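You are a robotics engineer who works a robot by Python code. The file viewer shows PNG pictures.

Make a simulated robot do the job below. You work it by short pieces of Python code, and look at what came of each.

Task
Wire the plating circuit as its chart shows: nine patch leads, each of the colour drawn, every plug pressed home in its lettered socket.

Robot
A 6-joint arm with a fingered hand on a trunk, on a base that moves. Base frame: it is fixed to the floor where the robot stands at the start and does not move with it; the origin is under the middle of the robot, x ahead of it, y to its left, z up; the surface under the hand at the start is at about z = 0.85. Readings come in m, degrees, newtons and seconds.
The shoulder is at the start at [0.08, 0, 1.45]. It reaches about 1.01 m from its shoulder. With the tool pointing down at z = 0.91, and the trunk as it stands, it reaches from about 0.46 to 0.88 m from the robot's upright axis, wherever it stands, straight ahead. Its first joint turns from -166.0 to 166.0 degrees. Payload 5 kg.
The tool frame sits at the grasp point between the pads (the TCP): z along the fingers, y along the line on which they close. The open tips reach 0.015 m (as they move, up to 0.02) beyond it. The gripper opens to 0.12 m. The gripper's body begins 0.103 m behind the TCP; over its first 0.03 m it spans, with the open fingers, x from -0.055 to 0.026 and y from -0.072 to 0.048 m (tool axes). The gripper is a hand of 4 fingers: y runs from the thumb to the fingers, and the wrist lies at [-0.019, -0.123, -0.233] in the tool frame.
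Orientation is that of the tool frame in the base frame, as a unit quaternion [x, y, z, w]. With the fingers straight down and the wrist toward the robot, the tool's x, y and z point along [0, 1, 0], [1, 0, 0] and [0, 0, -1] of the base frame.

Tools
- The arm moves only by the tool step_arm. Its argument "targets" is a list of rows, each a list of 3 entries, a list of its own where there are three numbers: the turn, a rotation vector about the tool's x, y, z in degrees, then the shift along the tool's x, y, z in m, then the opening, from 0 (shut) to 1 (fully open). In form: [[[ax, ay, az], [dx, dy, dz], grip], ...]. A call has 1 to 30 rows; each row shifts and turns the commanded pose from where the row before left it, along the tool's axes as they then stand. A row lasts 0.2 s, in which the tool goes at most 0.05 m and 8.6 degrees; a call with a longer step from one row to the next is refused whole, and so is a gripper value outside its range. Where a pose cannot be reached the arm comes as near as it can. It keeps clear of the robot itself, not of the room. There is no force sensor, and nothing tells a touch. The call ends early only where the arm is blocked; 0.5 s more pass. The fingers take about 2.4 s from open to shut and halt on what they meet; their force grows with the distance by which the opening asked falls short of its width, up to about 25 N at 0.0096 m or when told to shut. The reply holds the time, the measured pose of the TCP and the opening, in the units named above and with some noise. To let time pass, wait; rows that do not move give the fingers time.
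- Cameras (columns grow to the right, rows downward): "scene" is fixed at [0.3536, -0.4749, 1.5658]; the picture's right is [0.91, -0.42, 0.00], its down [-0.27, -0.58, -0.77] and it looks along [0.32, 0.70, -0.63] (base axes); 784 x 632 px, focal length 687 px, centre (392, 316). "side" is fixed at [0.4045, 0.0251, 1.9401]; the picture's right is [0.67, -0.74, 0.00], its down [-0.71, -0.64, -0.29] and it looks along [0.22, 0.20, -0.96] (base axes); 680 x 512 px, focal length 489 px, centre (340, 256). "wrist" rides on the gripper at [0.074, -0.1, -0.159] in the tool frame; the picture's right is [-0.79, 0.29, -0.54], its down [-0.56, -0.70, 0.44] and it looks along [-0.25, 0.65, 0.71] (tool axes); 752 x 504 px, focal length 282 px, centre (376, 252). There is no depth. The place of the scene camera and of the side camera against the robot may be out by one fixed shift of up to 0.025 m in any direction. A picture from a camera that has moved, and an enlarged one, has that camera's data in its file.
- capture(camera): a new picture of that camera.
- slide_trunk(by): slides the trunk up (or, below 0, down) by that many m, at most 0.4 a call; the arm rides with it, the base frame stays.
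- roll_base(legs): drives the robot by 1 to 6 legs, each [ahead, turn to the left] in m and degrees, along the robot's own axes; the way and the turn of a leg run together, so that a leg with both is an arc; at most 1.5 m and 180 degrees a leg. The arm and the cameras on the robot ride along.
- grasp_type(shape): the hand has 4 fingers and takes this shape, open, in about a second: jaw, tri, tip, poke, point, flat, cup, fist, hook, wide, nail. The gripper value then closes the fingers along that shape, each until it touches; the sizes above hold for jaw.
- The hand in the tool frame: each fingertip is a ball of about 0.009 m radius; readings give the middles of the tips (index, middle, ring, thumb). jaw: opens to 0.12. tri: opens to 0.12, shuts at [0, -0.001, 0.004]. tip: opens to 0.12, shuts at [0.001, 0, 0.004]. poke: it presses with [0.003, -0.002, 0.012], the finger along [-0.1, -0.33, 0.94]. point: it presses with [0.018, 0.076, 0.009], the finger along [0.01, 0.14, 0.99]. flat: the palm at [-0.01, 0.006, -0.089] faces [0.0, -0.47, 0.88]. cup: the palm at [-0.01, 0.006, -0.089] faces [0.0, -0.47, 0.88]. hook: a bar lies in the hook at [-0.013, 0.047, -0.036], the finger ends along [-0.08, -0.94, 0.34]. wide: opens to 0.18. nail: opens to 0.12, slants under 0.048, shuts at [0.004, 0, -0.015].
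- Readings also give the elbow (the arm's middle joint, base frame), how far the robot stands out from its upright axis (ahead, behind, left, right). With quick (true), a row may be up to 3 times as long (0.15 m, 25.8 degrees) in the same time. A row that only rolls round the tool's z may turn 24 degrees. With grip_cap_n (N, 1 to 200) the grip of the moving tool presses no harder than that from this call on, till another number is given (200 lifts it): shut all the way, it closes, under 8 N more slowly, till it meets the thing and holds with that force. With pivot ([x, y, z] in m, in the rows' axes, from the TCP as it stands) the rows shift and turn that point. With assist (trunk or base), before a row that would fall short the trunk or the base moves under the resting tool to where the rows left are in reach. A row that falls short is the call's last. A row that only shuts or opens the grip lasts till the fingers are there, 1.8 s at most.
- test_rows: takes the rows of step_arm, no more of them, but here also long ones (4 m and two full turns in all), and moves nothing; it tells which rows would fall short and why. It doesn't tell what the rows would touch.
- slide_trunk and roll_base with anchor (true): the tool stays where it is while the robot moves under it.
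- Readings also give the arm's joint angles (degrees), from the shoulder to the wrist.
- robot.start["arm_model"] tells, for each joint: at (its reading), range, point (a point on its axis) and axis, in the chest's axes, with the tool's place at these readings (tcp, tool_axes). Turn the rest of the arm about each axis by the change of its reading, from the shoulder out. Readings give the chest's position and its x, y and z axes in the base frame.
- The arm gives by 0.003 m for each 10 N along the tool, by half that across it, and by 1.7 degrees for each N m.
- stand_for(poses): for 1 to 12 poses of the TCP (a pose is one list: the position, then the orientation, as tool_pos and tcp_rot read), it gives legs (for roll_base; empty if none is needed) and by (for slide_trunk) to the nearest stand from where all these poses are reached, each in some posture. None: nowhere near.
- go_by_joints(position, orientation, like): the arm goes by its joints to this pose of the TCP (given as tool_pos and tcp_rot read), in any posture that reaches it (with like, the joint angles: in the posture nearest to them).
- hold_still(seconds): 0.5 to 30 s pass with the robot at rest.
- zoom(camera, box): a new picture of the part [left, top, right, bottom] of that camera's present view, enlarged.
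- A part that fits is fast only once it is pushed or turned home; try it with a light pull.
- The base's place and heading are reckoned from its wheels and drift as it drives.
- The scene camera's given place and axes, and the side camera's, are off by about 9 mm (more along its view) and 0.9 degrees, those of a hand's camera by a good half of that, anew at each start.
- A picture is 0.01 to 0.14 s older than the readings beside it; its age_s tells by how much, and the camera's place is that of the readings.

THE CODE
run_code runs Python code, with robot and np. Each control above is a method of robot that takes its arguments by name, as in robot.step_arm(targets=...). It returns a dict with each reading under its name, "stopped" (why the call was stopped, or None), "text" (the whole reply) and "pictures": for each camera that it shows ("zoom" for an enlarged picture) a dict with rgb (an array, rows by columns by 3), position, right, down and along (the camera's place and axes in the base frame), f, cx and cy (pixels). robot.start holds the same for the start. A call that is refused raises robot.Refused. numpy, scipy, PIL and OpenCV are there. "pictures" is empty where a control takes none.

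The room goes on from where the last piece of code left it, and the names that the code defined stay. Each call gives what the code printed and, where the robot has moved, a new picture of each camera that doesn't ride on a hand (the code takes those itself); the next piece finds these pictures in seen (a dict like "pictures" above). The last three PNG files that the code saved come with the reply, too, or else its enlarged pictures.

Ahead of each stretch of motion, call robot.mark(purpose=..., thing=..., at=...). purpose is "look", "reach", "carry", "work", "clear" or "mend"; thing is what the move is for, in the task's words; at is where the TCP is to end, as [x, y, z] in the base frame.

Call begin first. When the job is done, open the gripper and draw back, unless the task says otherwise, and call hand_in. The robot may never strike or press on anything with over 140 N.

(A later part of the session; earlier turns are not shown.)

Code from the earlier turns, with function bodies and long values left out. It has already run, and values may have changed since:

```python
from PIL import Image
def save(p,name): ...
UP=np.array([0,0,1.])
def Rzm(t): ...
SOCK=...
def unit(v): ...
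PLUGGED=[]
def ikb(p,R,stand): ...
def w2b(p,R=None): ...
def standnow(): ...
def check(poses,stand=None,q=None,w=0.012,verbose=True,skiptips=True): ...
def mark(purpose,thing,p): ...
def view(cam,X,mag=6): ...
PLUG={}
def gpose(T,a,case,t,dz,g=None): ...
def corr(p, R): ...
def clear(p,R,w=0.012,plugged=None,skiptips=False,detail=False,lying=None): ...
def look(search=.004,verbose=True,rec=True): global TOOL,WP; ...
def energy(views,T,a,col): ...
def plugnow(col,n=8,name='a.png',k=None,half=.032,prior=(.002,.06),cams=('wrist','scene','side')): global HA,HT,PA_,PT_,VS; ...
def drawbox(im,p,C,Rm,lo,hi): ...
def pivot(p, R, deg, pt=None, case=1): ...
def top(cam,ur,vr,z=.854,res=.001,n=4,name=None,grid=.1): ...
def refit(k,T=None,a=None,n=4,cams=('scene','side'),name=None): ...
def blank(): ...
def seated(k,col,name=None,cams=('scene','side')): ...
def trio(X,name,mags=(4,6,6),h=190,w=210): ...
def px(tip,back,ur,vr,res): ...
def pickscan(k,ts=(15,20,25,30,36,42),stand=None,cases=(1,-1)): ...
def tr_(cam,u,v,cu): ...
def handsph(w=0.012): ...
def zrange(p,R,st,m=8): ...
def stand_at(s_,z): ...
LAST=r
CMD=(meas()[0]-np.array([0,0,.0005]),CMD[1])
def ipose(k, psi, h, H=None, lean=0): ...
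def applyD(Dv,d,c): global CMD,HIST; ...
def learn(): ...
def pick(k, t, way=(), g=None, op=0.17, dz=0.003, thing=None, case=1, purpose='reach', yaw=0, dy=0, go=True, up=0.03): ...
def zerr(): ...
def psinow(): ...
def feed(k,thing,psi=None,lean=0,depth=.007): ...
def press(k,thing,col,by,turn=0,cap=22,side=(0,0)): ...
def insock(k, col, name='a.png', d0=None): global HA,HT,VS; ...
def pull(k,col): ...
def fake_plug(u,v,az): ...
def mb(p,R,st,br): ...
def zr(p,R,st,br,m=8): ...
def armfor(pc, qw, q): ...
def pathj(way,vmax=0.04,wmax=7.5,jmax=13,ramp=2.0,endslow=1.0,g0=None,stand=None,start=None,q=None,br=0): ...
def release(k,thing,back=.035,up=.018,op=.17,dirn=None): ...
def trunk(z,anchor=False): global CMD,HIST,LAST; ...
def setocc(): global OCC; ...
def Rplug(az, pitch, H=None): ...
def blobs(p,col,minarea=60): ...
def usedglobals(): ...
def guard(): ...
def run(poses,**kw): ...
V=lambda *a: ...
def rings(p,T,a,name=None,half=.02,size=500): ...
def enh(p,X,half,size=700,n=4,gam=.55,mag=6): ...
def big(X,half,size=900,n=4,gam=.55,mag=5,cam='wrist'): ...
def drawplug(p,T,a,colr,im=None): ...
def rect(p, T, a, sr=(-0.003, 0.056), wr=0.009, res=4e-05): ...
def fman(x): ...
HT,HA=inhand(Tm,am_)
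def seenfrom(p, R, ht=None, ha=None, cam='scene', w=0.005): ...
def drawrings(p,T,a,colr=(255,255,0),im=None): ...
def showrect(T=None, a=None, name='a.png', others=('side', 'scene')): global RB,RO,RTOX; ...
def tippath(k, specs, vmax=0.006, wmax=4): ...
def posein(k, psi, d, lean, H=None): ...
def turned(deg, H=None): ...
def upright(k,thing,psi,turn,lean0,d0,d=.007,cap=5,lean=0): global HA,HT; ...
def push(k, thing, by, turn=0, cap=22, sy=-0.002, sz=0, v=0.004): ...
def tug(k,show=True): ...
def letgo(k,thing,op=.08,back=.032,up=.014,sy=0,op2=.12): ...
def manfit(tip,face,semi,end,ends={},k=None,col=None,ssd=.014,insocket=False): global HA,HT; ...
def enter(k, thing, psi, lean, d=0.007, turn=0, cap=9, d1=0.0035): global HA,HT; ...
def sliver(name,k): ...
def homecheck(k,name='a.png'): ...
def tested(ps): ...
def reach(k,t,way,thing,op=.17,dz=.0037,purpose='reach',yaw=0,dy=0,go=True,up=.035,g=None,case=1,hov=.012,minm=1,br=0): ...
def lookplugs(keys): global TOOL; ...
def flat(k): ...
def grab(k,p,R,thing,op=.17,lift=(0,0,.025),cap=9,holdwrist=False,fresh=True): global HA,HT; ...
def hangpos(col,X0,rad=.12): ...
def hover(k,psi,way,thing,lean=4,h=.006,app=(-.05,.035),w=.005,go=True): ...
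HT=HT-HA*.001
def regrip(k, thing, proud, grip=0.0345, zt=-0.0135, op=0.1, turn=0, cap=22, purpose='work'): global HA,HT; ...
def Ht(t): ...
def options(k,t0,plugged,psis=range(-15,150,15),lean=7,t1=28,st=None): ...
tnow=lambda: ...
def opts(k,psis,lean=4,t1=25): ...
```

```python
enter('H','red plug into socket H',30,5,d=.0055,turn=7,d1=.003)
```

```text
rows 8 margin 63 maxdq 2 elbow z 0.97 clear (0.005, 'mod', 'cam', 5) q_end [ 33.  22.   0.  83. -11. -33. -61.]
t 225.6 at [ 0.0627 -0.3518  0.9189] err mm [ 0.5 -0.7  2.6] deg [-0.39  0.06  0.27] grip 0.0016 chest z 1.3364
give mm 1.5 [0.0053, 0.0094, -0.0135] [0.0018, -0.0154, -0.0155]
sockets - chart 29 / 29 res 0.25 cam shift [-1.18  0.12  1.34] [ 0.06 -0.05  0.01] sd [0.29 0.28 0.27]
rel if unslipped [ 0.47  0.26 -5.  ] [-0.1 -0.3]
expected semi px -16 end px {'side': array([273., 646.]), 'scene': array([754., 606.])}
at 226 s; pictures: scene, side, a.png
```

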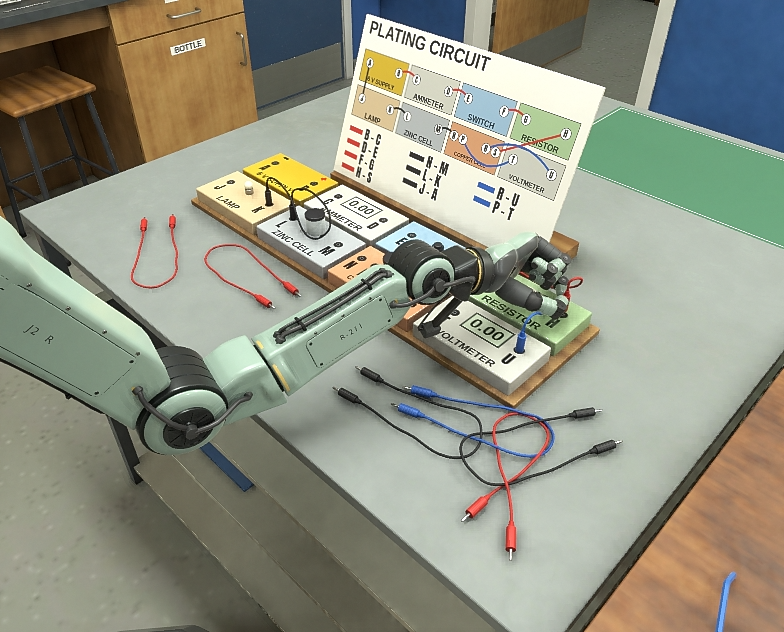

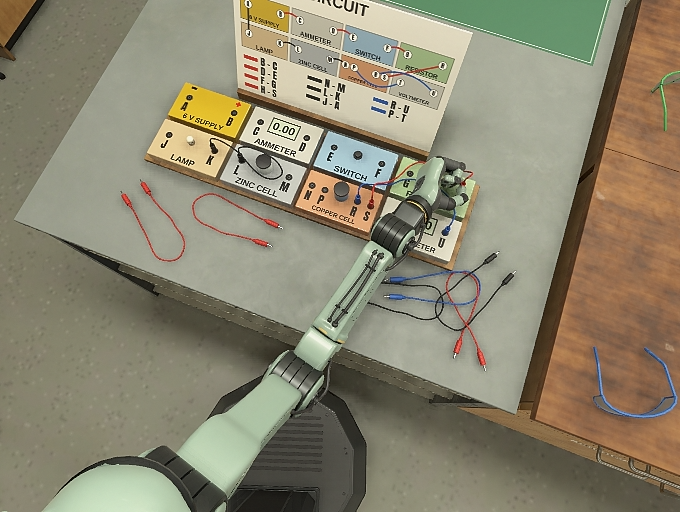

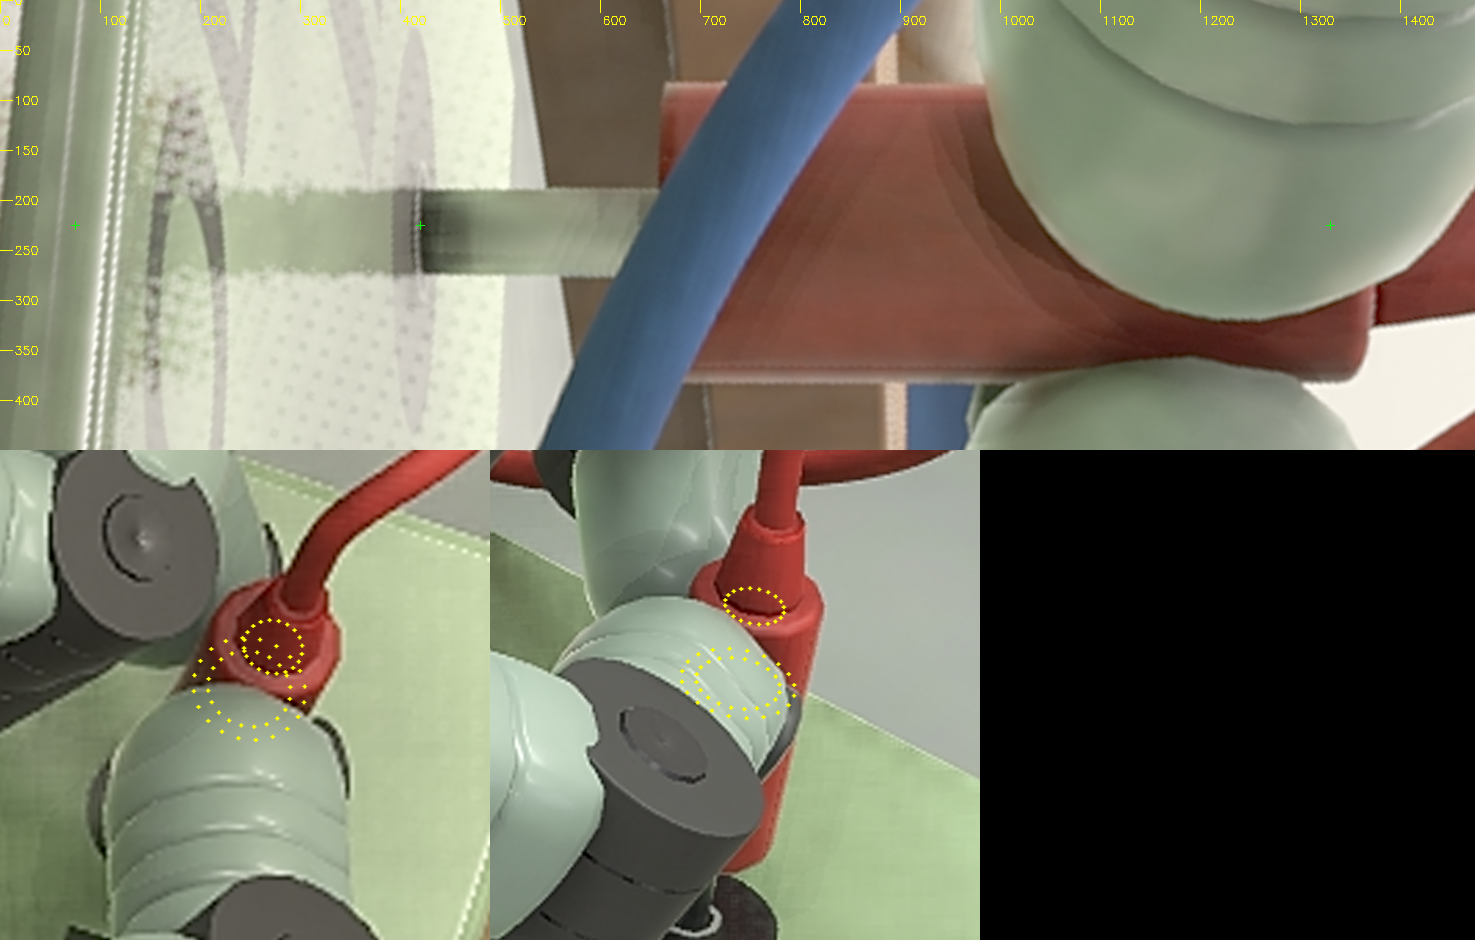

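```python
HT=HT-HA*.0008
push('H','press the red plug home in socket H',.015,turn=3,sz=.0003,sy=-.0012)
look();showrect(SOCK['H']-UP*.0138,-UP)
```

```text
rows 6 margin 64 maxdq 1 elbow z 0.97 clear (-0.0009, 'res', 'index', 5) q_end [ 34.  22.   0.  82.  -8. -34. -62.]
cam [(0.0065, 'mod', 'cam'), (0.0236, 'board', 'cam')]
t 227.0 at [ 0.0623 -0.3507  0.9063] err mm [1.1 1.1 5.5] deg [-0.27 -0.17  0.17] grip 0.0005 chest z 1.3363
give mm 2.9 [0.0053, 0.0094, -0.0135] [0.0012, -0.0143, -0.0156]
sockets - chart 29 / 29 res 0.22 cam shift [ 0.04 -0.01  1.44] [-0.07 -0.11 -0.03] sd [0.29 0.28 0.26]
expected semi px -14 end px {'side': array([273., 646.]), 'scene': array([754., 606.])}
at 227 s; pictures: scene, side, a.png
```

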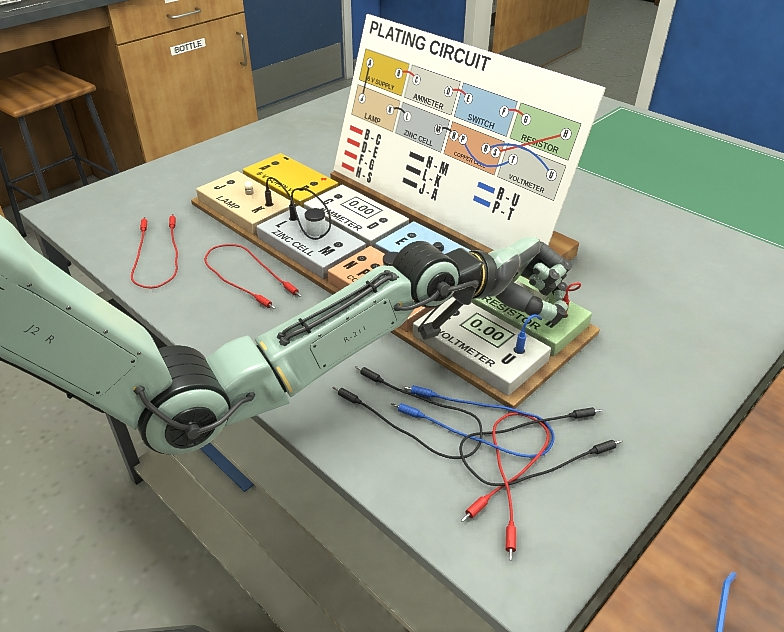

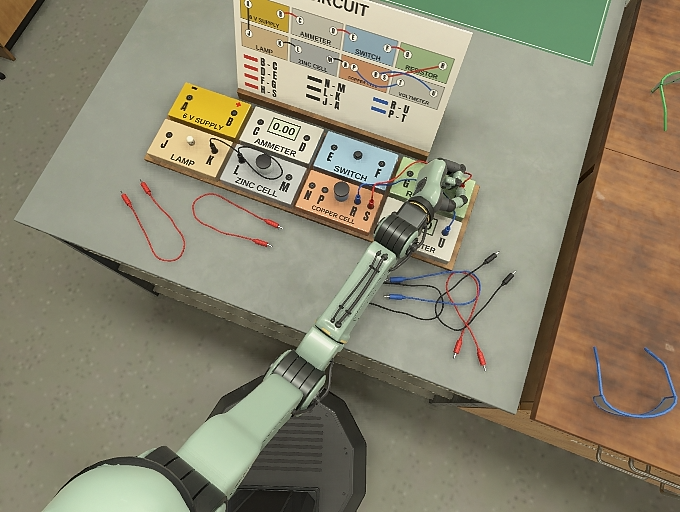

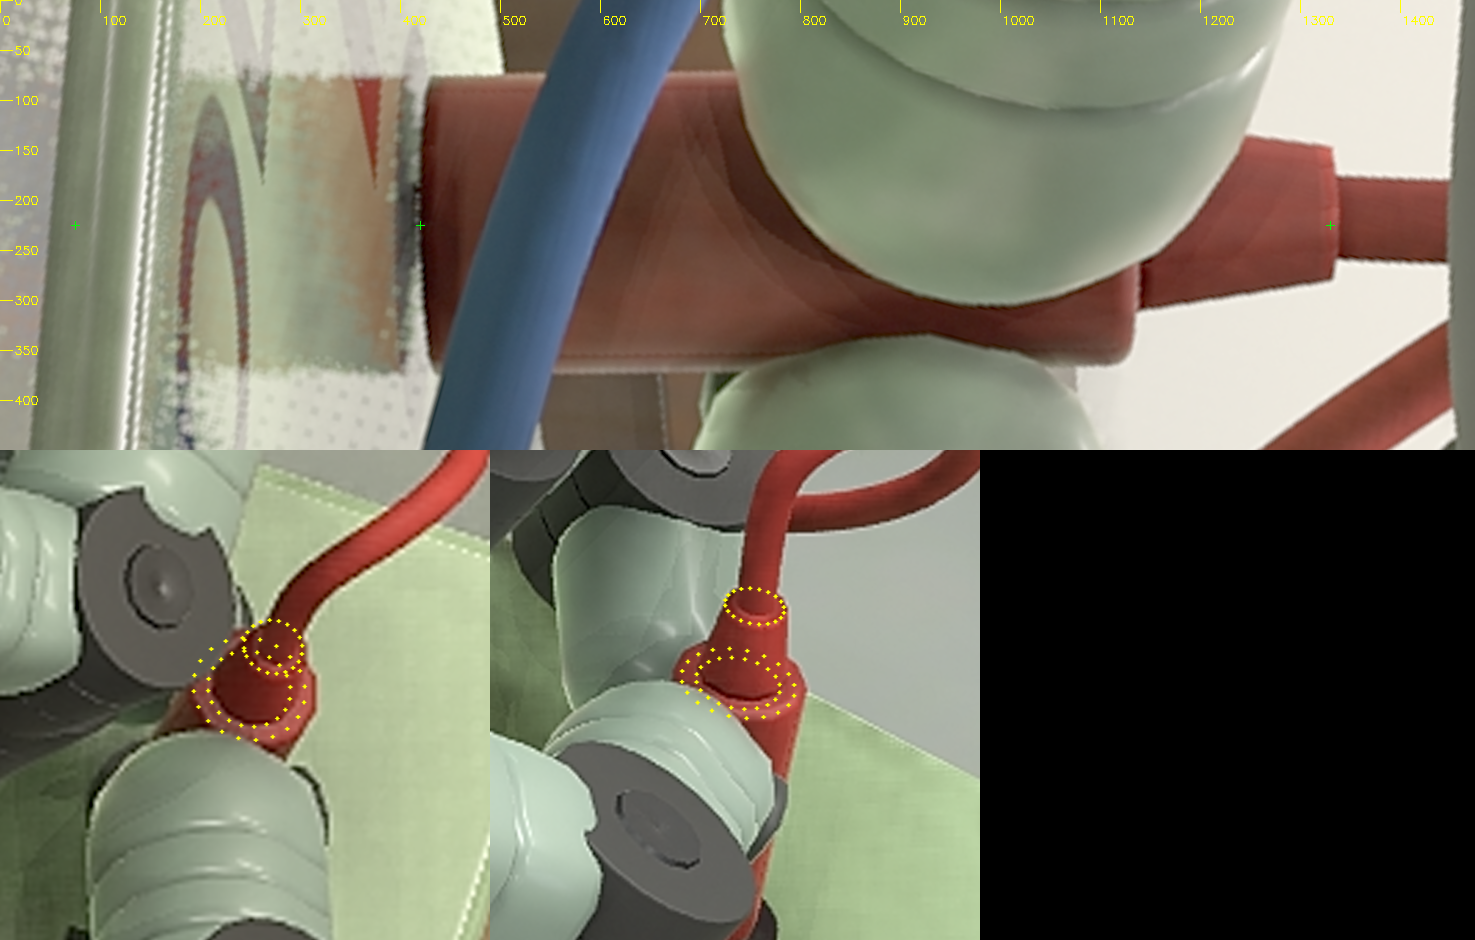

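```python
push('H','press the red plug home in socket H',.0015,sy=0)
tug('H',show=False);homecheck('H')
```

```text
rows 2 margin 65 maxdq 1 elbow z 0.97 clear (-0.0012, 'res', 'index', 1) q_end [ 34.  22.   0.  81.  -8. -33. -62.]
cam [(0.0221, 'board', 'cam')]
t 227.6 at [ 0.0611 -0.3512  0.9057] err mm [-0.2  0.5  6.4] deg [-0.12 -0.3   0.28] grip 0.0005 chest z 1.337
give mm 0.9 [0.0053, 0.0094, -0.0135] [0.0012, -0.0143, -0.0156]
t 229.0 at [ 0.0606 -0.3512  0.9064] err mm [-0.7  0.6 -0.1] deg [-0.17  0.28  0.31] grip 0.0002 chest z 1.3358
hand rose mm 0.7 [0.0053, 0.0094, -0.0135] [0.0025, -0.0147, -0.0156]
sockets - chart 29 / 29 res 0.13 cam shift [0.65 0.25 1.29] [-0.03  0.02  0.04] sd [0.28 0.26 0.25]
expected semi px -15 end px {}
at 229 s; pictures: scene, side, a.png
```

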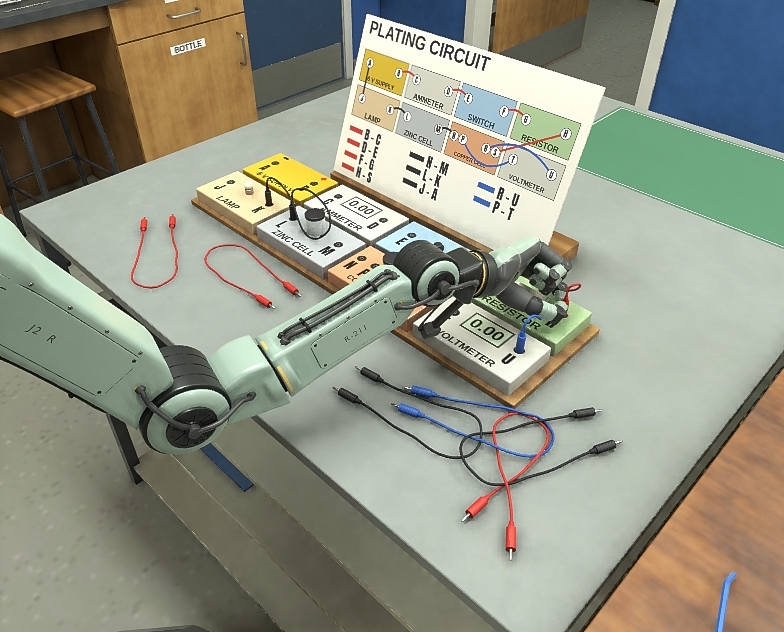

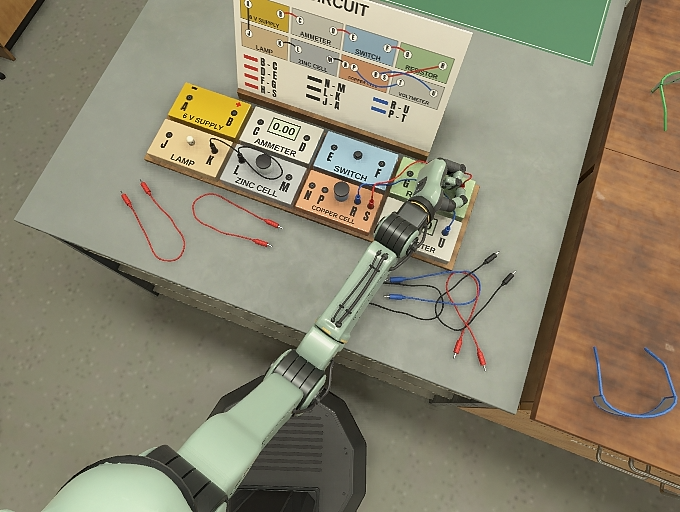

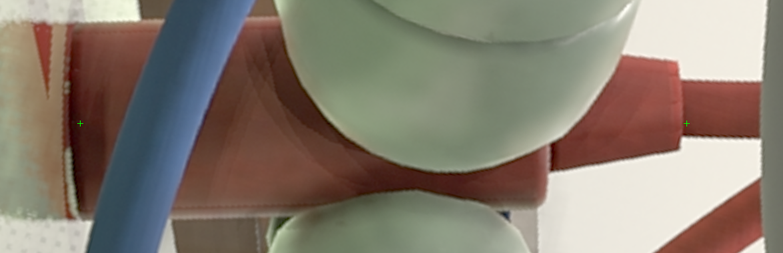

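```python
hd=letgo('H','red plug in socket H',op=.08,back=.02,up=.04,sy=-.0008,op2=.13);PLUGGED.append('H')
OCC=None;ur,vr=(-.38,-.02),(-.6,-.14)
o=top('scene',ur,vr,res=.0005,name='a.png');blank()
```

```text
rows 5 margin 56 maxdq 3 elbow z 0.97 clear (0.0038, 'res', 'index', 0) q_end [ 32.  22.   0.  91.  -8. -42. -62.]
t 231.7 at [ 0.0501 -0.335   0.9455] err mm [ 0.2  0.2 -1. ] deg [-0.23  0.27  0.13] grip 0.0145 chest z 1.3376
at 232 s; pictures: scene, side, a.png, z.png
```

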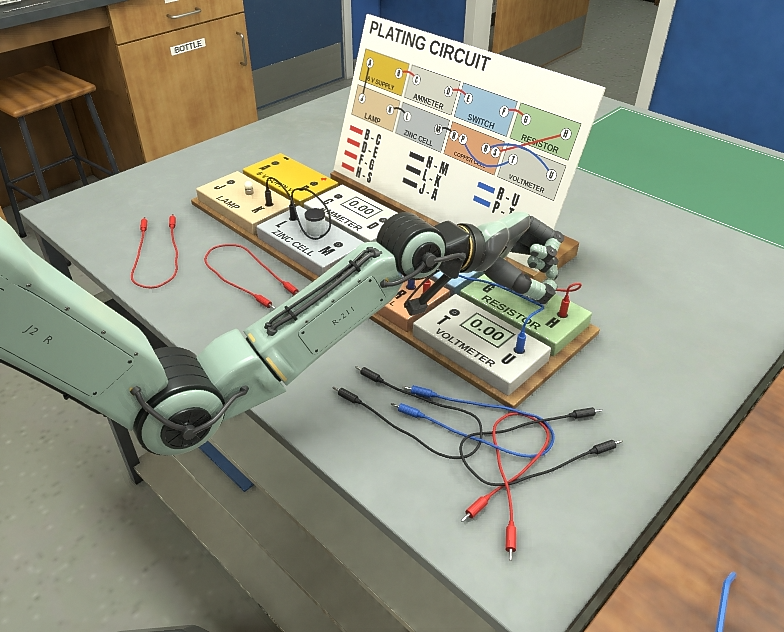

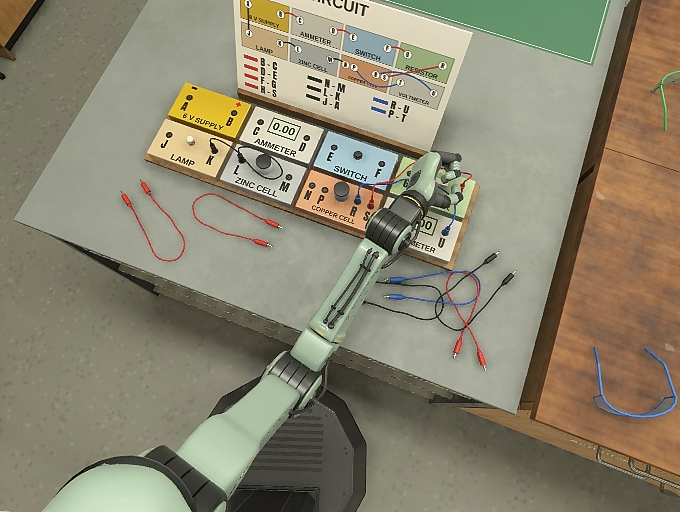

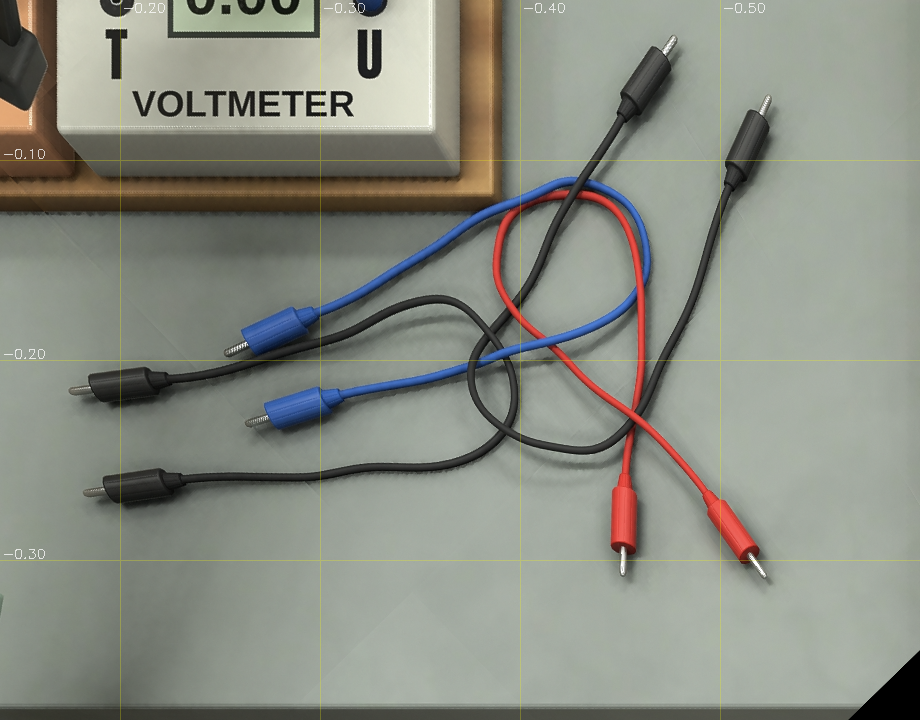

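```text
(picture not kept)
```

```python
def Ht(t): return turned(t-14.2,(V(.0352,-.0034,-.002),unit([.9657,-.04,.2444])))
def opt2(k,plugged,psis,t0=16,lean=4,t1s=(22,),st=None,m=0):
    st=st or standnow();print('==',k,'with',''.join(plugged))
    for psi in psis:
      for t1 in t1s:
        a=posein(k,psi,.003,lean,Ht(t0));b=posein(k,psi,.0165,0,Ht(t1));pl_=[x for x in plugged if x!=k]
        f_=lambda P_:[c for c in clear(*P_,.004,plugged=pl_,detail=True) if c[1]!='mod' or c[2] not in('index','thumb')][0]
        ca,cb=f_(a),f_(b)
        if min(ca[0],cb[0])>m-.003: print(psi,t1,ca,cb,zr(*a,st,0),zr(*b,st,0))
base=list('LKRUSH')
opt2('P',base+['N','M'],range(-30,150,10),t1s=(24,))
opt2('P',base+['M'],range(-30,150,10),t1s=(24,))
opt2('N',base+['P','M'],range(-30,150,10),t1s=(24,))
opt2('M',base,range(-30,150,10),t1s=(24,))
opt2('M',base+['N','P'],range(-30,150,10),t1s=(24,))
```

```text
== P with LKRUSHNM
== P with LKRUSHM
-10 24 (0.0042, 'pM', 'palm') (-0.0009, 'pM', 'palm') 124-146 124-146
40 24 (0.0044, 'pM', 'index') (0.0013, 'pM', 'index') 124-156 124-156
50 24 (0.0064, 'cu', 'thumb') (0.0081, 'cu', 'thumb') 124-156 124-156
60 24 (0.0018, 'cu', 'thumb') (0.0035, 'cu', 'thumb') 124-152 124-154
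== N with LKRUSHPM
-10 24 (0.0073, 'zinc', 'palm') (0.001, 'zinc', 'palm') 124-144 124-144
0 24 (0.006, 'zinc', 'palm') (-0.0005, 'zinc', 'palm') 124-150 124-150
10 24 (0.0051, 'zinc', 'palm') (-0.0016, 'zinc', 'palm') 124-154 124-154
20 24 (0.0043, 'zinc', 'palm') (-0.0025, 'zinc', 'palm') 124-156 124-156
30 24 (-0.0001, 'pM', 'index') (-0.0015, 'pM', 'index') 124-156 124-156
70 24 (-0.0012, 'pM', 'index') (-0.0018, 'pM', 'index') 124-152 124-154
80 24 (-0.0005, 'pP', 'thumb') (-0.0006, 'pP', 'thumb') 124-152 124-154
== M with LKRUSH
0 24 (0.0048, 'pL', 'palm') (0.0005, 'pL', 'palm') 124-146 124-146
10 24 (0.0072, 'zinc', 'index') (0.0015, 'zinc', 'index') 124-150 124-150
80 24 (-0.0024, 'zinc', 'index') (-0.0023, 'zinc', 'index') 124-152 124-154
90 24 (0.004, 'zinc', 'index') (0.005, 'zinc', 'middle') 124-150 124-152
100 24 (0.0098, 'zinc', 'index') (0.0107, 'zinc', 'middle') 124-148 124-150
110 24 (0.0144, 'zinc', 'index') (0.0159, 'zinc', 'index') 124-146 124-148
120 24 (0.0189, 'zinc', 'index') (0.0207, 'zinc', 'index') 124-142 124-144
130 24 (-0.0025, 'mod', 'cam') (-0.0024, 'mod', 'cam') 124-140 124-140
== M with LKRUSHNP
0 24 (0.0048, 'pL', 'palm') (0.0005, 'pL', 'palm') 124-146 124-146
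10 24 (0.0072, 'zinc', 'index') (0.0015, 'zinc', 'index') 124-150 124-150
80 24 (-0.0024, 'zinc', 'index') (-0.0023, 'zinc', 'index') 124-152 124-154
90 24 (0.004, 'zinc', 'index') (0.005, 'zinc', 'middle') 124-150 124-152
100 24 (0.0065, 'pN', 'thumb') (0.0049, 'pN', 'thumb') 124-148 124-150
110 24 (0.0008, 'pN', 'thumb') (-0.0009, 'pN', 'thumb') 124-146 124-148
at 232 s; pictures: none, as the robot has not moved
```

```python
for k,tp,bk in(('B2a',(225,353),(318,313)),('B2b',(246,424),(343,396)),('K2a',(69,391),(168,378)),('K2b',(83,492),(185,480)),('R4a',(623,575),(626,474)),('R4b',(766,577),(706,491)),('K3a',(675,37),(622,120)),('K3b',(770,96),(731,190))):
    refit(k,*px(tp,bk,ur,vr,.0005))
blank();st=standnow()
for op in(.17,.14):
  for dy in(0,-.002):
    p,R=gpose(*flat('B2b'),1,17,.0037,.0345);p=p+R[:,1]*dy;print(op,dy,clear(p,R,round(op*.12,3),skiptips=True,detail=True,lying={kk:v for kk,v in PLUG.items() if kk!='B2b'})[:3],zr(p,R,st,0),np.round(np.degrees(ikb(p,R,st)[0])))
opt2('T',base,range(40,140,10))
```

```text
B2a energy [np.float64(70.5), np.float64(70.4), np.float64(70.3), np.float64(70.2), np.float64(70.2)] tip spread mm [0.02 0.01 0.03]
plug tip [-0.1991 -0.2539  0.8567] axis [-0.4271  0.9042  0.0078] inl [62, 33] sd mm [0.04 0.03 0.06]
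B2b energy [np.float64(69.5), np.float64(69.0), np.float64(68.9), np.float64(68.8), np.float64(68.7)] tip spread mm [0.01 0.   0.  ]
plug tip [-0.2337 -0.2641  0.8565] axis [-0.2999  0.954   0.0016] inl [67, 47] sd mm [0.03 0.03 0.06]
K2a energy [np.float64(20.4), np.float64(20.3), np.float64(20.0), np.float64(19.6), np.float64(19.5)] tip spread mm [0.08 0.03 0.06]
plug tip [-0.2169 -0.1757  0.8556] axis [-0.1365  0.9906  0.0002] inl [47, 6] sd mm [0.09 0.08 0.13]
K2b energy [np.float64(23.0), np.float64(21.5), np.float64(21.4), np.float64(21.4), np.float64(21.4)] tip spread mm [0.26 0.22 0.34]
plug tip [-0.2681 -0.1834  0.8562] axis [-0.1416  0.9899 -0.0062] inl [49, 9] sd mm [0.08 0.1  0.13]
R4a energy [np.float64(92.7), np.float64(91.8), np.float64(91.8), np.float64(91.7), np.float64(91.5)] tip spread mm [0.01 0.03 0.04]
plug tip [-0.3093 -0.452   0.8564] axis [-0.9997  0.0258 -0.0027] inl [64, 56] sd mm [0.03 0.02 0.05]
R4b energy [np.float64(93.7), np.float64(93.7), np.float64(93.6), np.float64(91.7), np.float64(91.1)] tip spread mm [0.05 0.07 0.32]
plug tip [-0.3101 -0.523   0.8571] axis [-0.8217 -0.5698  0.0105] inl [63, 55] sd mm [0.04 0.02 0.08]
K3a energy [np.float64(69.4), np.float64(69.3), np.float64(69.3), np.float64(69.2), np.float64(45.5)] tip spread mm [0.   0.01 0.  ]
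plug tip [-0.0398 -0.4784  0.8559] axis [ 0.8481 -0.5277 -0.0469] inl [50, 53] sd mm [0.04 0.02 0.05]
K3b energy [np.float64(72.0), np.float64(71.9), np.float64(71.9), np.float64(71.9), np.float64(71.9)] tip spread mm [0.01 0.01 0.02]
plug tip [-0.0699 -0.5253  0.8565] axis [ 0.9127 -0.4086 -0.0065] inl [60, 56] sd mm [0.04 0.02 0.05]
0.17 0 [(-0.0049, 'B2a', 'index'), (0.0044, 'table', 'thumb'), (0.0482, 'board', 'ring')] 130-156 [  60.   14.    0.  101.   41. -102.  -39.]
0.17 -0.002 [(-0.0035, 'B2a', 'index'), (0.0044, 'table', 'thumb'), (0.0501, 'board', 'ring')] 132-156 [  60.   14.    0.  101.   41. -103.  -39.]
0.14 0 [(-0.0039, 'B2a', 'index'), (0.0044, 'table', 'thumb'), (0.0482, 'board', 'ring')] 130-156 [  60.   14.    0.  101.   41. -102.  -39.]
0.14 -0.002 [(-0.0024, 'B2a', 'index'), (0.0044, 'table', 'thumb'), (0.0501, 'board', 'ring')] 132-156 [  60.   14.    0.  101.   41. -103.  -39.]
== T with LKRUSH
70 22 (-0.0012, 'pS', 'index') (-0.0016, 'pS', 'index') 124-150 124-150
80 22 (0.0076, 'pS', 'index') (0.0071, 'pS', 'index') 124-148 124-148
90 22 (0.0146, 'pS', 'index') (0.0137, 'pS', 'middle') 124-144 124-146
100 22 (0.0199, 'pS', 'index') (0.0204, 'pS', 'middle') 124-156 124-142
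110 22 (0.0241, 'pS', 'index') (0.0253, 'pS', 'index') 124-138 124-138
120 22 (0.0286, 'pS', 'index') (0.0256, 'table', 'cam') 124-134 124-134
130 22 (0.0265, 'board', 'cam') (0.0218, 'board', 'cam') - -
at 232 s; pictures: z.png
```

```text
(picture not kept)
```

```python
def gp(k,t,g=.0345,yaw=0,dy=0,dz=.0037):
    T,a=flat(k);a2=Rzm(np.radians(yaw))@a;C=T-a*g;p,R=gpose(C+a2*.03,a2,1,t,dz,.03);return p+R[:,1]*dy,R
for yaw in(0,-8,-14,8):
  for t in(15,19):
    p,R=gp('B2b',t,.035,yaw,-.002);print(yaw,t,clear(p,R,.018,skiptips=True,detail=True,lying={kk:v for kk,v in PLUG.items() if kk!='B2b'})[:2],round(mb(p,R,st,0)))
```

```text
0 15 [(-0.0027, 'B2a', 'index'), (0.0046, 'table', 'thumb')] 13
0 19 [(-0.0027, 'B2a', 'index'), (0.0043, 'table', 'thumb')] 12
-8 15 [(-0.002, 'B2a', 'index'), (0.0046, 'table', 'thumb')] 17
-8 19 [(-0.0019, 'B2a', 'index'), (0.0043, 'table', 'thumb')] 16
-14 15 [(-0.0009, 'B2a', 'index'), (0.0046, 'table', 'thumb')] 20
-14 19 [(-0.0007, 'B2a', 'index'), (0.0043, 'table', 'thumb')] 18
8 15 [(-0.003, 'B2a', 'index'), (0.0046, 'table', 'thumb')] 9
8 19 [(-0.003, 'B2a', 'index'), (0.0043, 'table', 'thumb')] 8
at 232 s; pictures: none, as the robot has not moved
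```

```python
cp=w2b(*CMD)[0]
p,R,ps=reach('B2b',17,[(cp+V(-.015,.01,.05),None,.15),(V(-.1,-.305,1.02),None,.15)],'blue lead for P-T',op=.15,yaw=-5,dy=-.002,g=.035,up=.045,hov=.014)
look();setocc();refit('B2b',cams=('wrist','scene','side'),name='a.png')
```

```text
rows 16 margin 9 maxdq 7 elbow z 0.95 clear (0.0184, 'table', 'thumb', 15) q_end [  60.   13.    0.  105.   40. -102.  -34.]
grasp clear [(-0.0023, 'B2a', 'index'), (0.0044, 'table', 'thumb'), (0.0505, 'board', 'index')] marg 15
t 235.3 at [-0.226  -0.2972  0.8598] err mm [-1.6 -0.2  2.1] deg [-0.14  0.17  0.08] grip 0.018 chest z 1.3377
sockets DFMNPT chart 4 / 4 res 0.29 cam shift [-0.38 -0.29  1.04] [-0.01  0.07  0.08] sd [0.14 0.12 0.14]
B2b energy [np.float64(42.8), np.float64(42.6), np.float64(42.1), np.float64(41.2), np.float64(40.4)] tip spread mm [0.02 0.01 0.03]
plug tip [-0.2339 -0.2643  0.8567] axis [-0.3028  0.9531  0.    ] inl [43, 0, 46] sd mm [0.04 0.03 0.1 ]
at 235 s; pictures: scene, side, a.png
```

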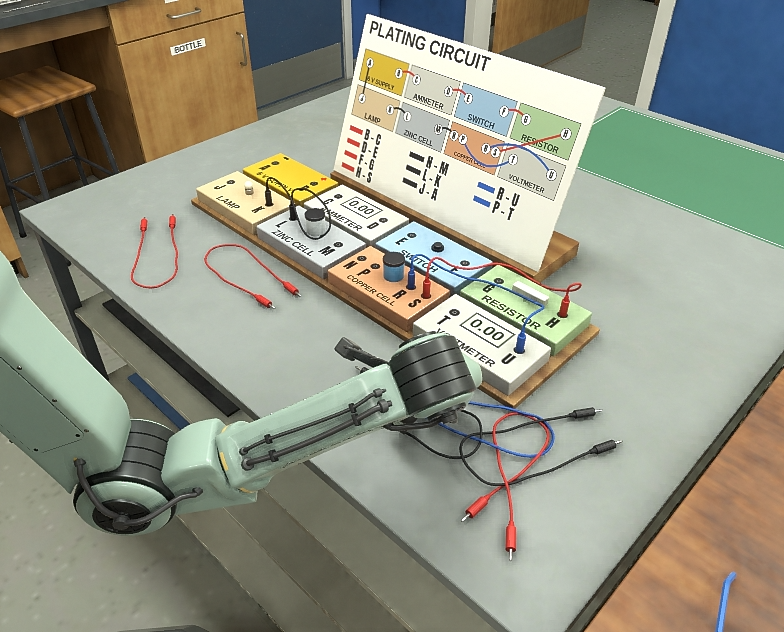

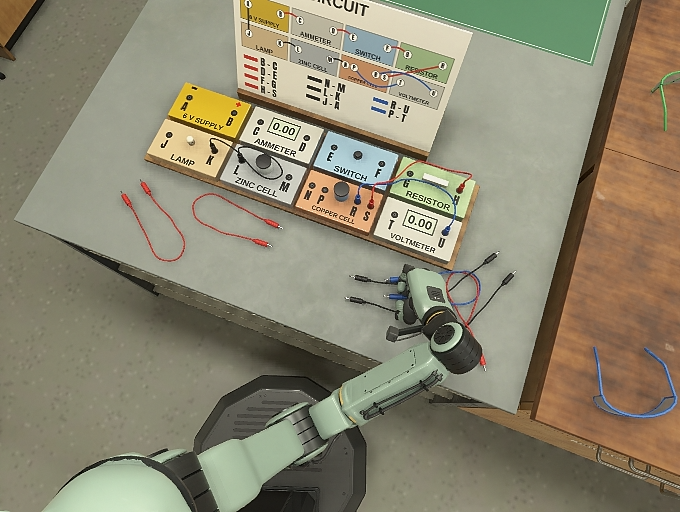

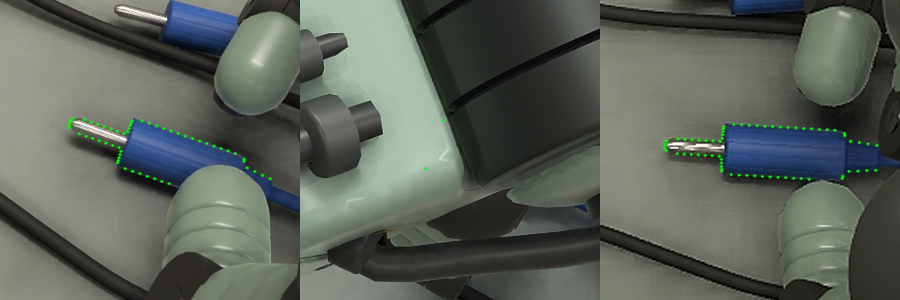

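```python
p,R=gp('B2b',17,.034,-5,-.0018,dz=.0031)
grab('B2b',p,R,'blue lead for P-T',op=.15,lift=(.001,-.005,.02),fresh=False)
```

```text
corr mm [ 0.3  0.7 -1.5]
t 237.6 at [-0.2236 -0.2951  0.843 ] err mm [0.7 0.3 1.4] deg [-0.07  0.06 -0.15] grip 0.0075 chest z 1.3376
[0.0054, 0.0117, -0.0142] [0.0035, -0.0137, -0.0176] tips z [0.8582 0.8609]
t 239.0 at [-0.2223 -0.301   0.8615] err mm [ 1.  -0.7 -0.1] deg [-0.06  0.07 -0.21] grip 0.0059 chest z 1.3377
[0.0044, 0.011, -0.0151] [0.0035, -0.0137, -0.0176]
sockets DFMNPT chart 4 / 4 res 0.18 cam shift [-0.58  0.87  1.53] [-0.06 -0.06 -0.05] sd [0.14 0.12 0.13]
expected semi px 11 end px {'side': array([359., 702.]), 'scene': array([839., 733.])}
at 239 s; pictures: scene, side, a.png
```

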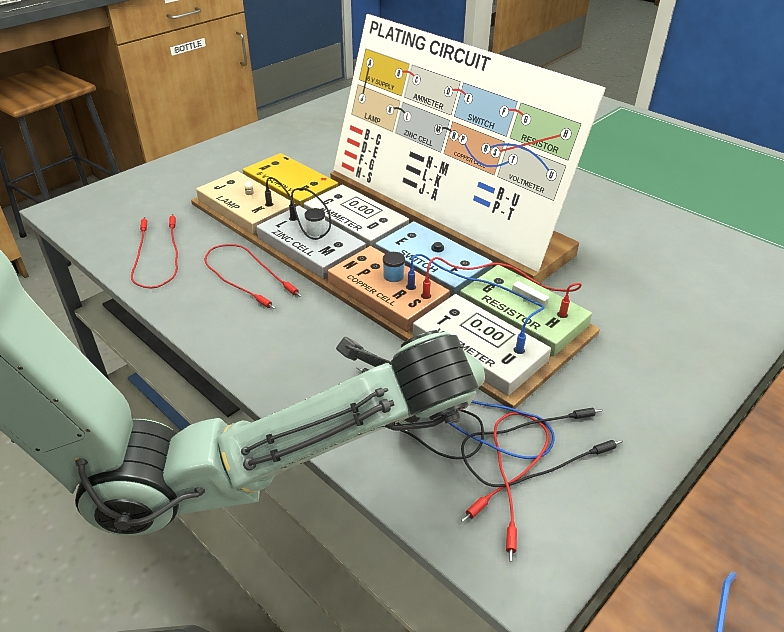

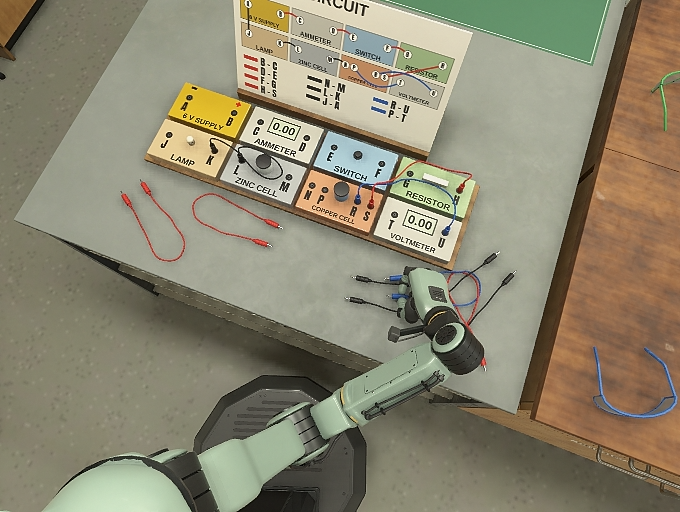

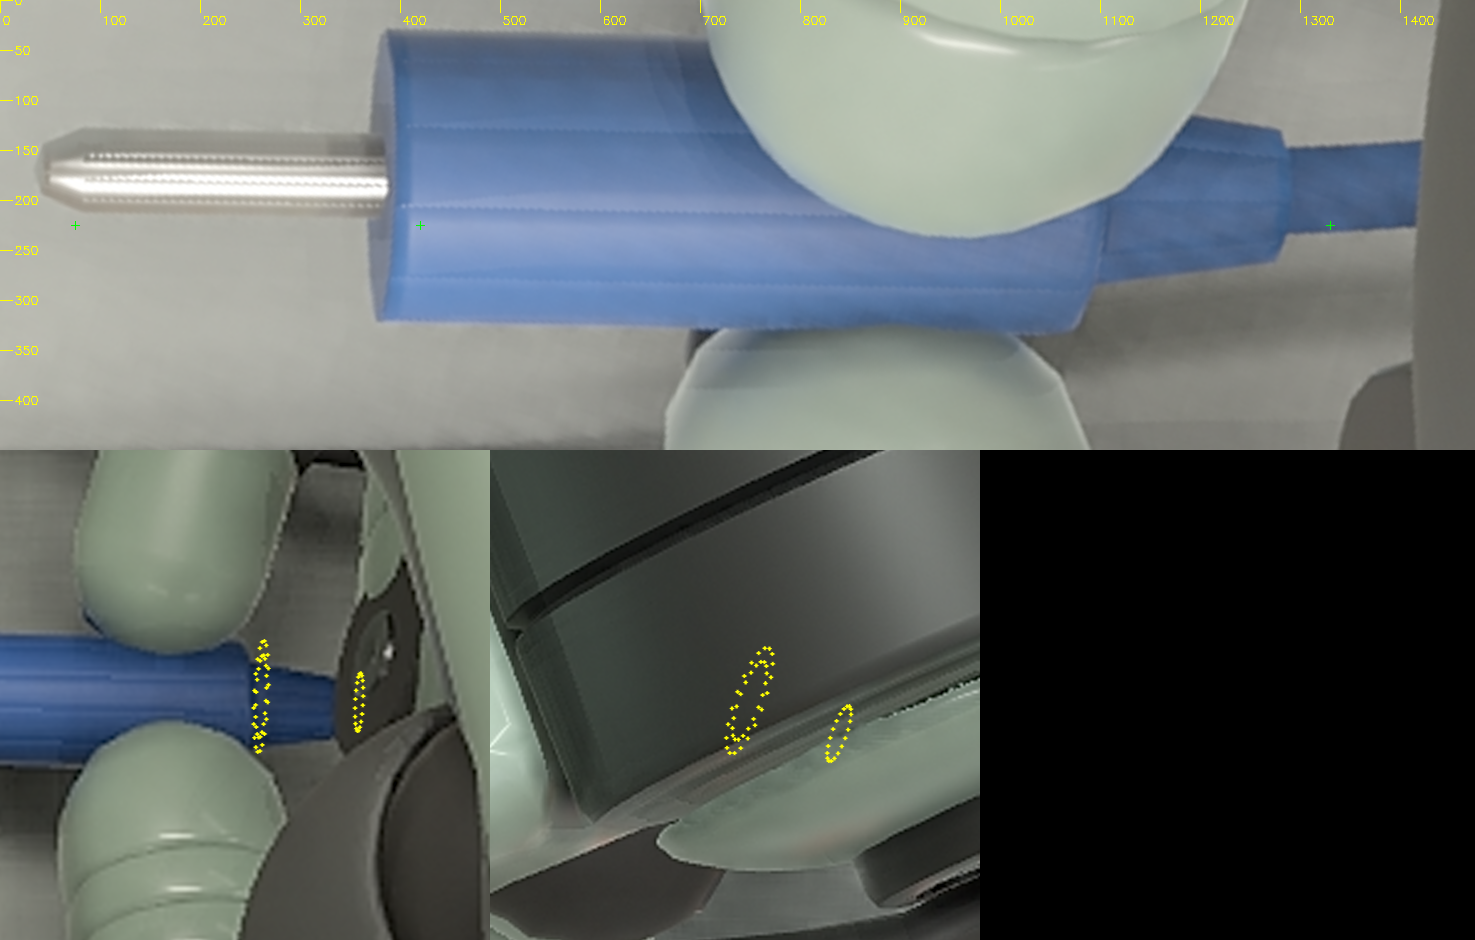

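```python
T_,a_=manfit((40,168),(382,175),13,(1279,195),col='B');PLUG.pop('B2b');blank()
way=[(V(-.215,-.33,.92),[48,-101,-25],0),(V(-.2,-.385,1.02),[62,-93,0],0),(V(-.185,-.405,1.125),[72,-80,28],0)]
ps=pathj(way,vmax=.02);mm,dq,cl,qe=check(ps,w=.005)
for x in ps[::3]: print(np.round(x[0],3),np.round(x[1]@HA,2),np.round(x[0]+x[1]@(HT-HA*.075),3))
assert mm>3 and cl[0]>.003
mark('carry','blue lead for P-T',ps[-1][0]+UP*.225);r=run(ps)
```

```text
res max 1.4 [36, 0] in hand [ 0.0357 -0.0055 -0.0021] [ 0.9521 -0.1202  0.2811] t=16.4 tips [12.8 13.7] sd [0.4 0.1 0.7] 
rows 17 margin 13 maxdq 5 elbow z 0.95 clear (0.0264, 'table', 'thumb', 0) q_end [ 78.  19.   0. 111.  72. -80.  28.]
[-0.223 -0.303  0.866] [-0.33  0.95  0.01] [-0.211 -0.342  0.878]
[-0.216 -0.326  0.913] [-0.21  0.97  0.07] [-0.21  -0.368  0.922]
[-0.209 -0.356  0.962] [-0.06  0.97  0.22] [-0.21  -0.399  0.964]
[-0.201 -0.383  1.013] [0.08 0.9  0.43] [-0.21  -0.424  1.005]
[-0.193 -0.397  1.068] [0.16 0.75 0.64] [-0.206 -0.434  1.05 ]
[-0.186 -0.405  1.12 ] [0.16 0.55 0.82] [-0.2   -0.434  1.093]
t 242.8 at [-0.1854 -0.4038  1.1249] err mm [-0.4  1.2 -0.1] deg [-0.23 -0.07 -0.2 ] grip 0.0059 chest z 1.3376
at 243 s; pictures: scene, side, z.png
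```

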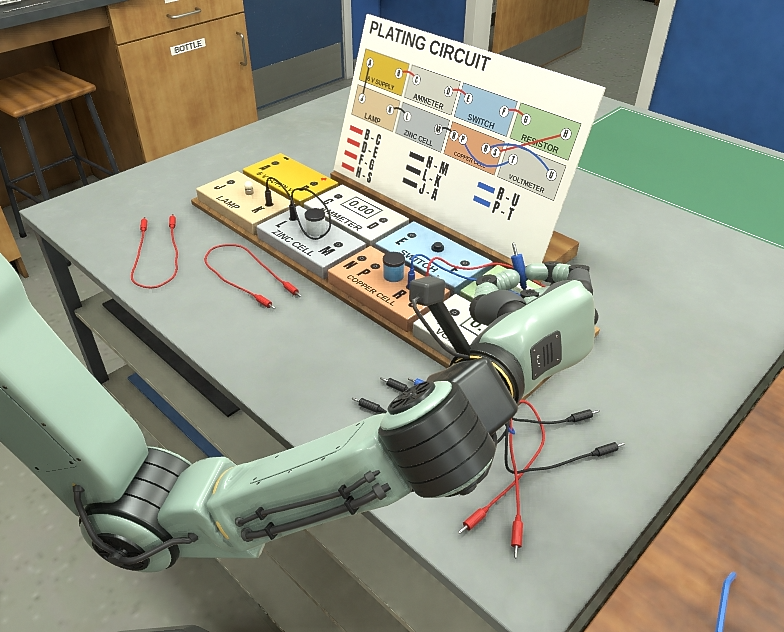

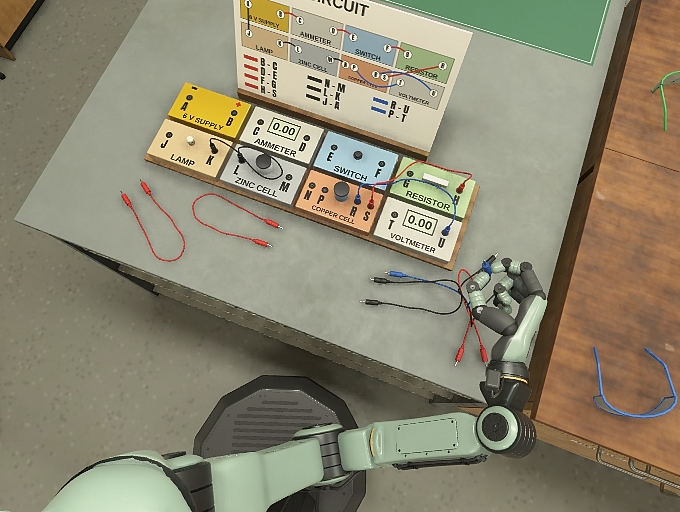

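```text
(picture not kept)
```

```python
trunk(1.45)
a1=robot.zoom(camera='scene',box=[380,330,640,570])['pictures']['zoom']['rgb'];a2=robot.zoom(camera='side',box=[370,235,540,380])['pictures']['zoom']['rgb']
Image.fromarray(np.hstack([a1[:min(len(a1),len(a2))],a2[:min(len(a1),len(a2))]])).save('a.png');print(LAST['grip_width'])
```

```text
trunk 1.4495 None at [-0.1856 -0.4049  1.2382] err mm [-0.6  0.2  0.1] deg [-0.33  0.   -0.09]
0.0059
at 245 s; pictures: scene, side, a.png
```

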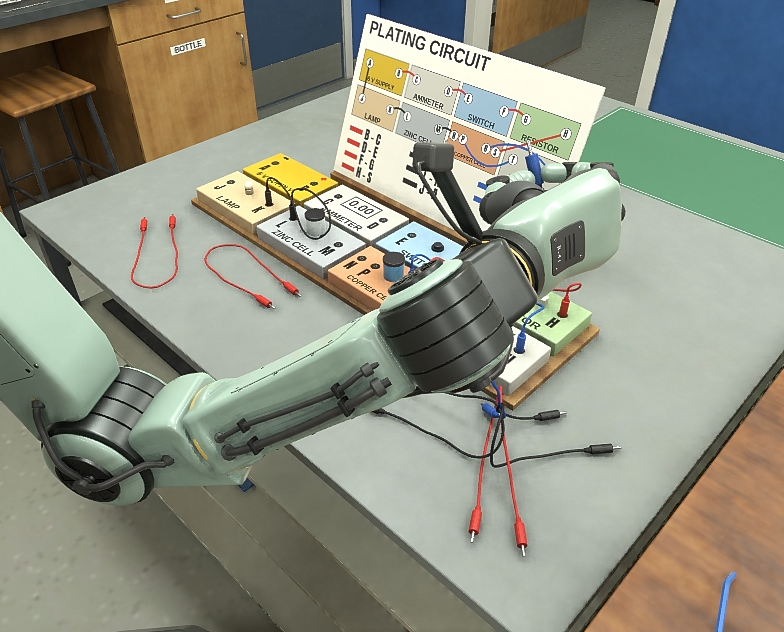

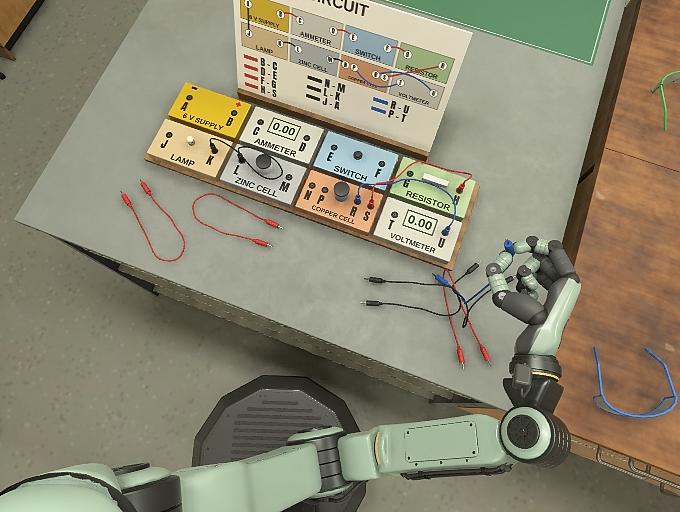

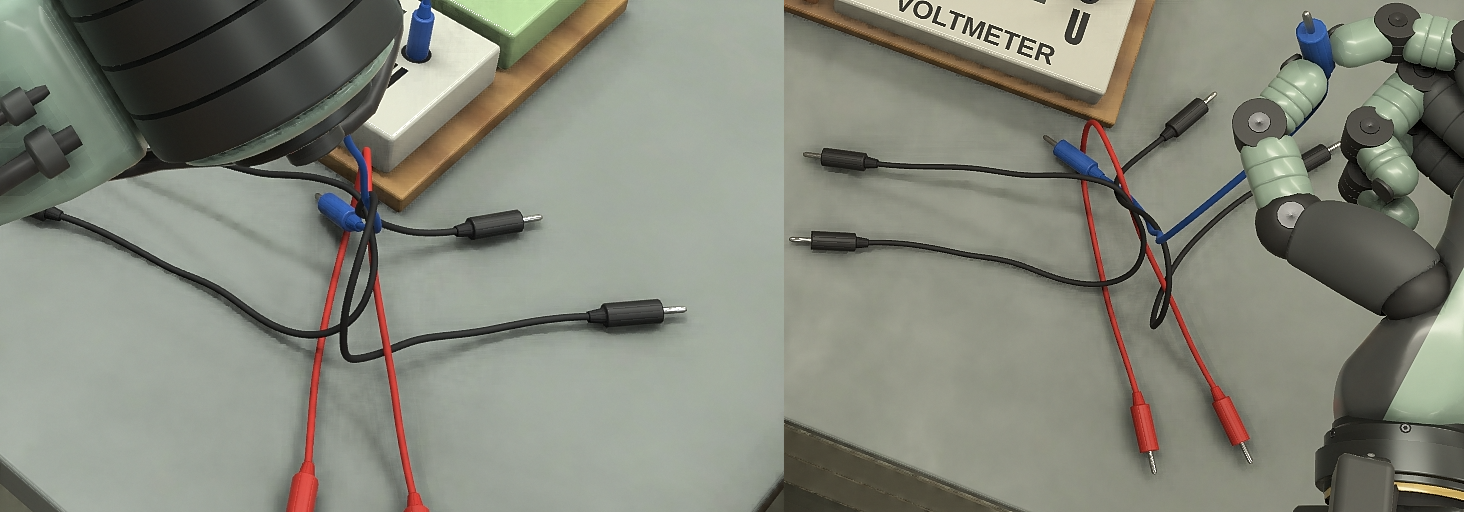

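```python
trunk(1.56)
def two(b1,b2,name='a.png'):
    a1=robot.zoom(camera='scene',box=b1)['pictures']['zoom']['rgb'];a2=robot.zoom(camera='side',box=b2)['pictures']['zoom']['rgb'];h=max(len(a1),len(a2))
    pad=lambda a:np.vstack([a,np.zeros((h-len(a),a.shape[1],3),np.uint8)]);Image.fromarray(np.hstack([pad(a1),pad(a2)])).save(name)
two([360,310,660,570],[360,235,540,380]);print(LAST['grip_width'])
```

```text
trunk 1.5597 None at [-0.1847 -0.4057  1.3493] err mm [ 0.8 -0.8  0.6] deg [-0.12  0.   -0.03]
0.0059
at 248 s; pictures: scene, side, a.png
```

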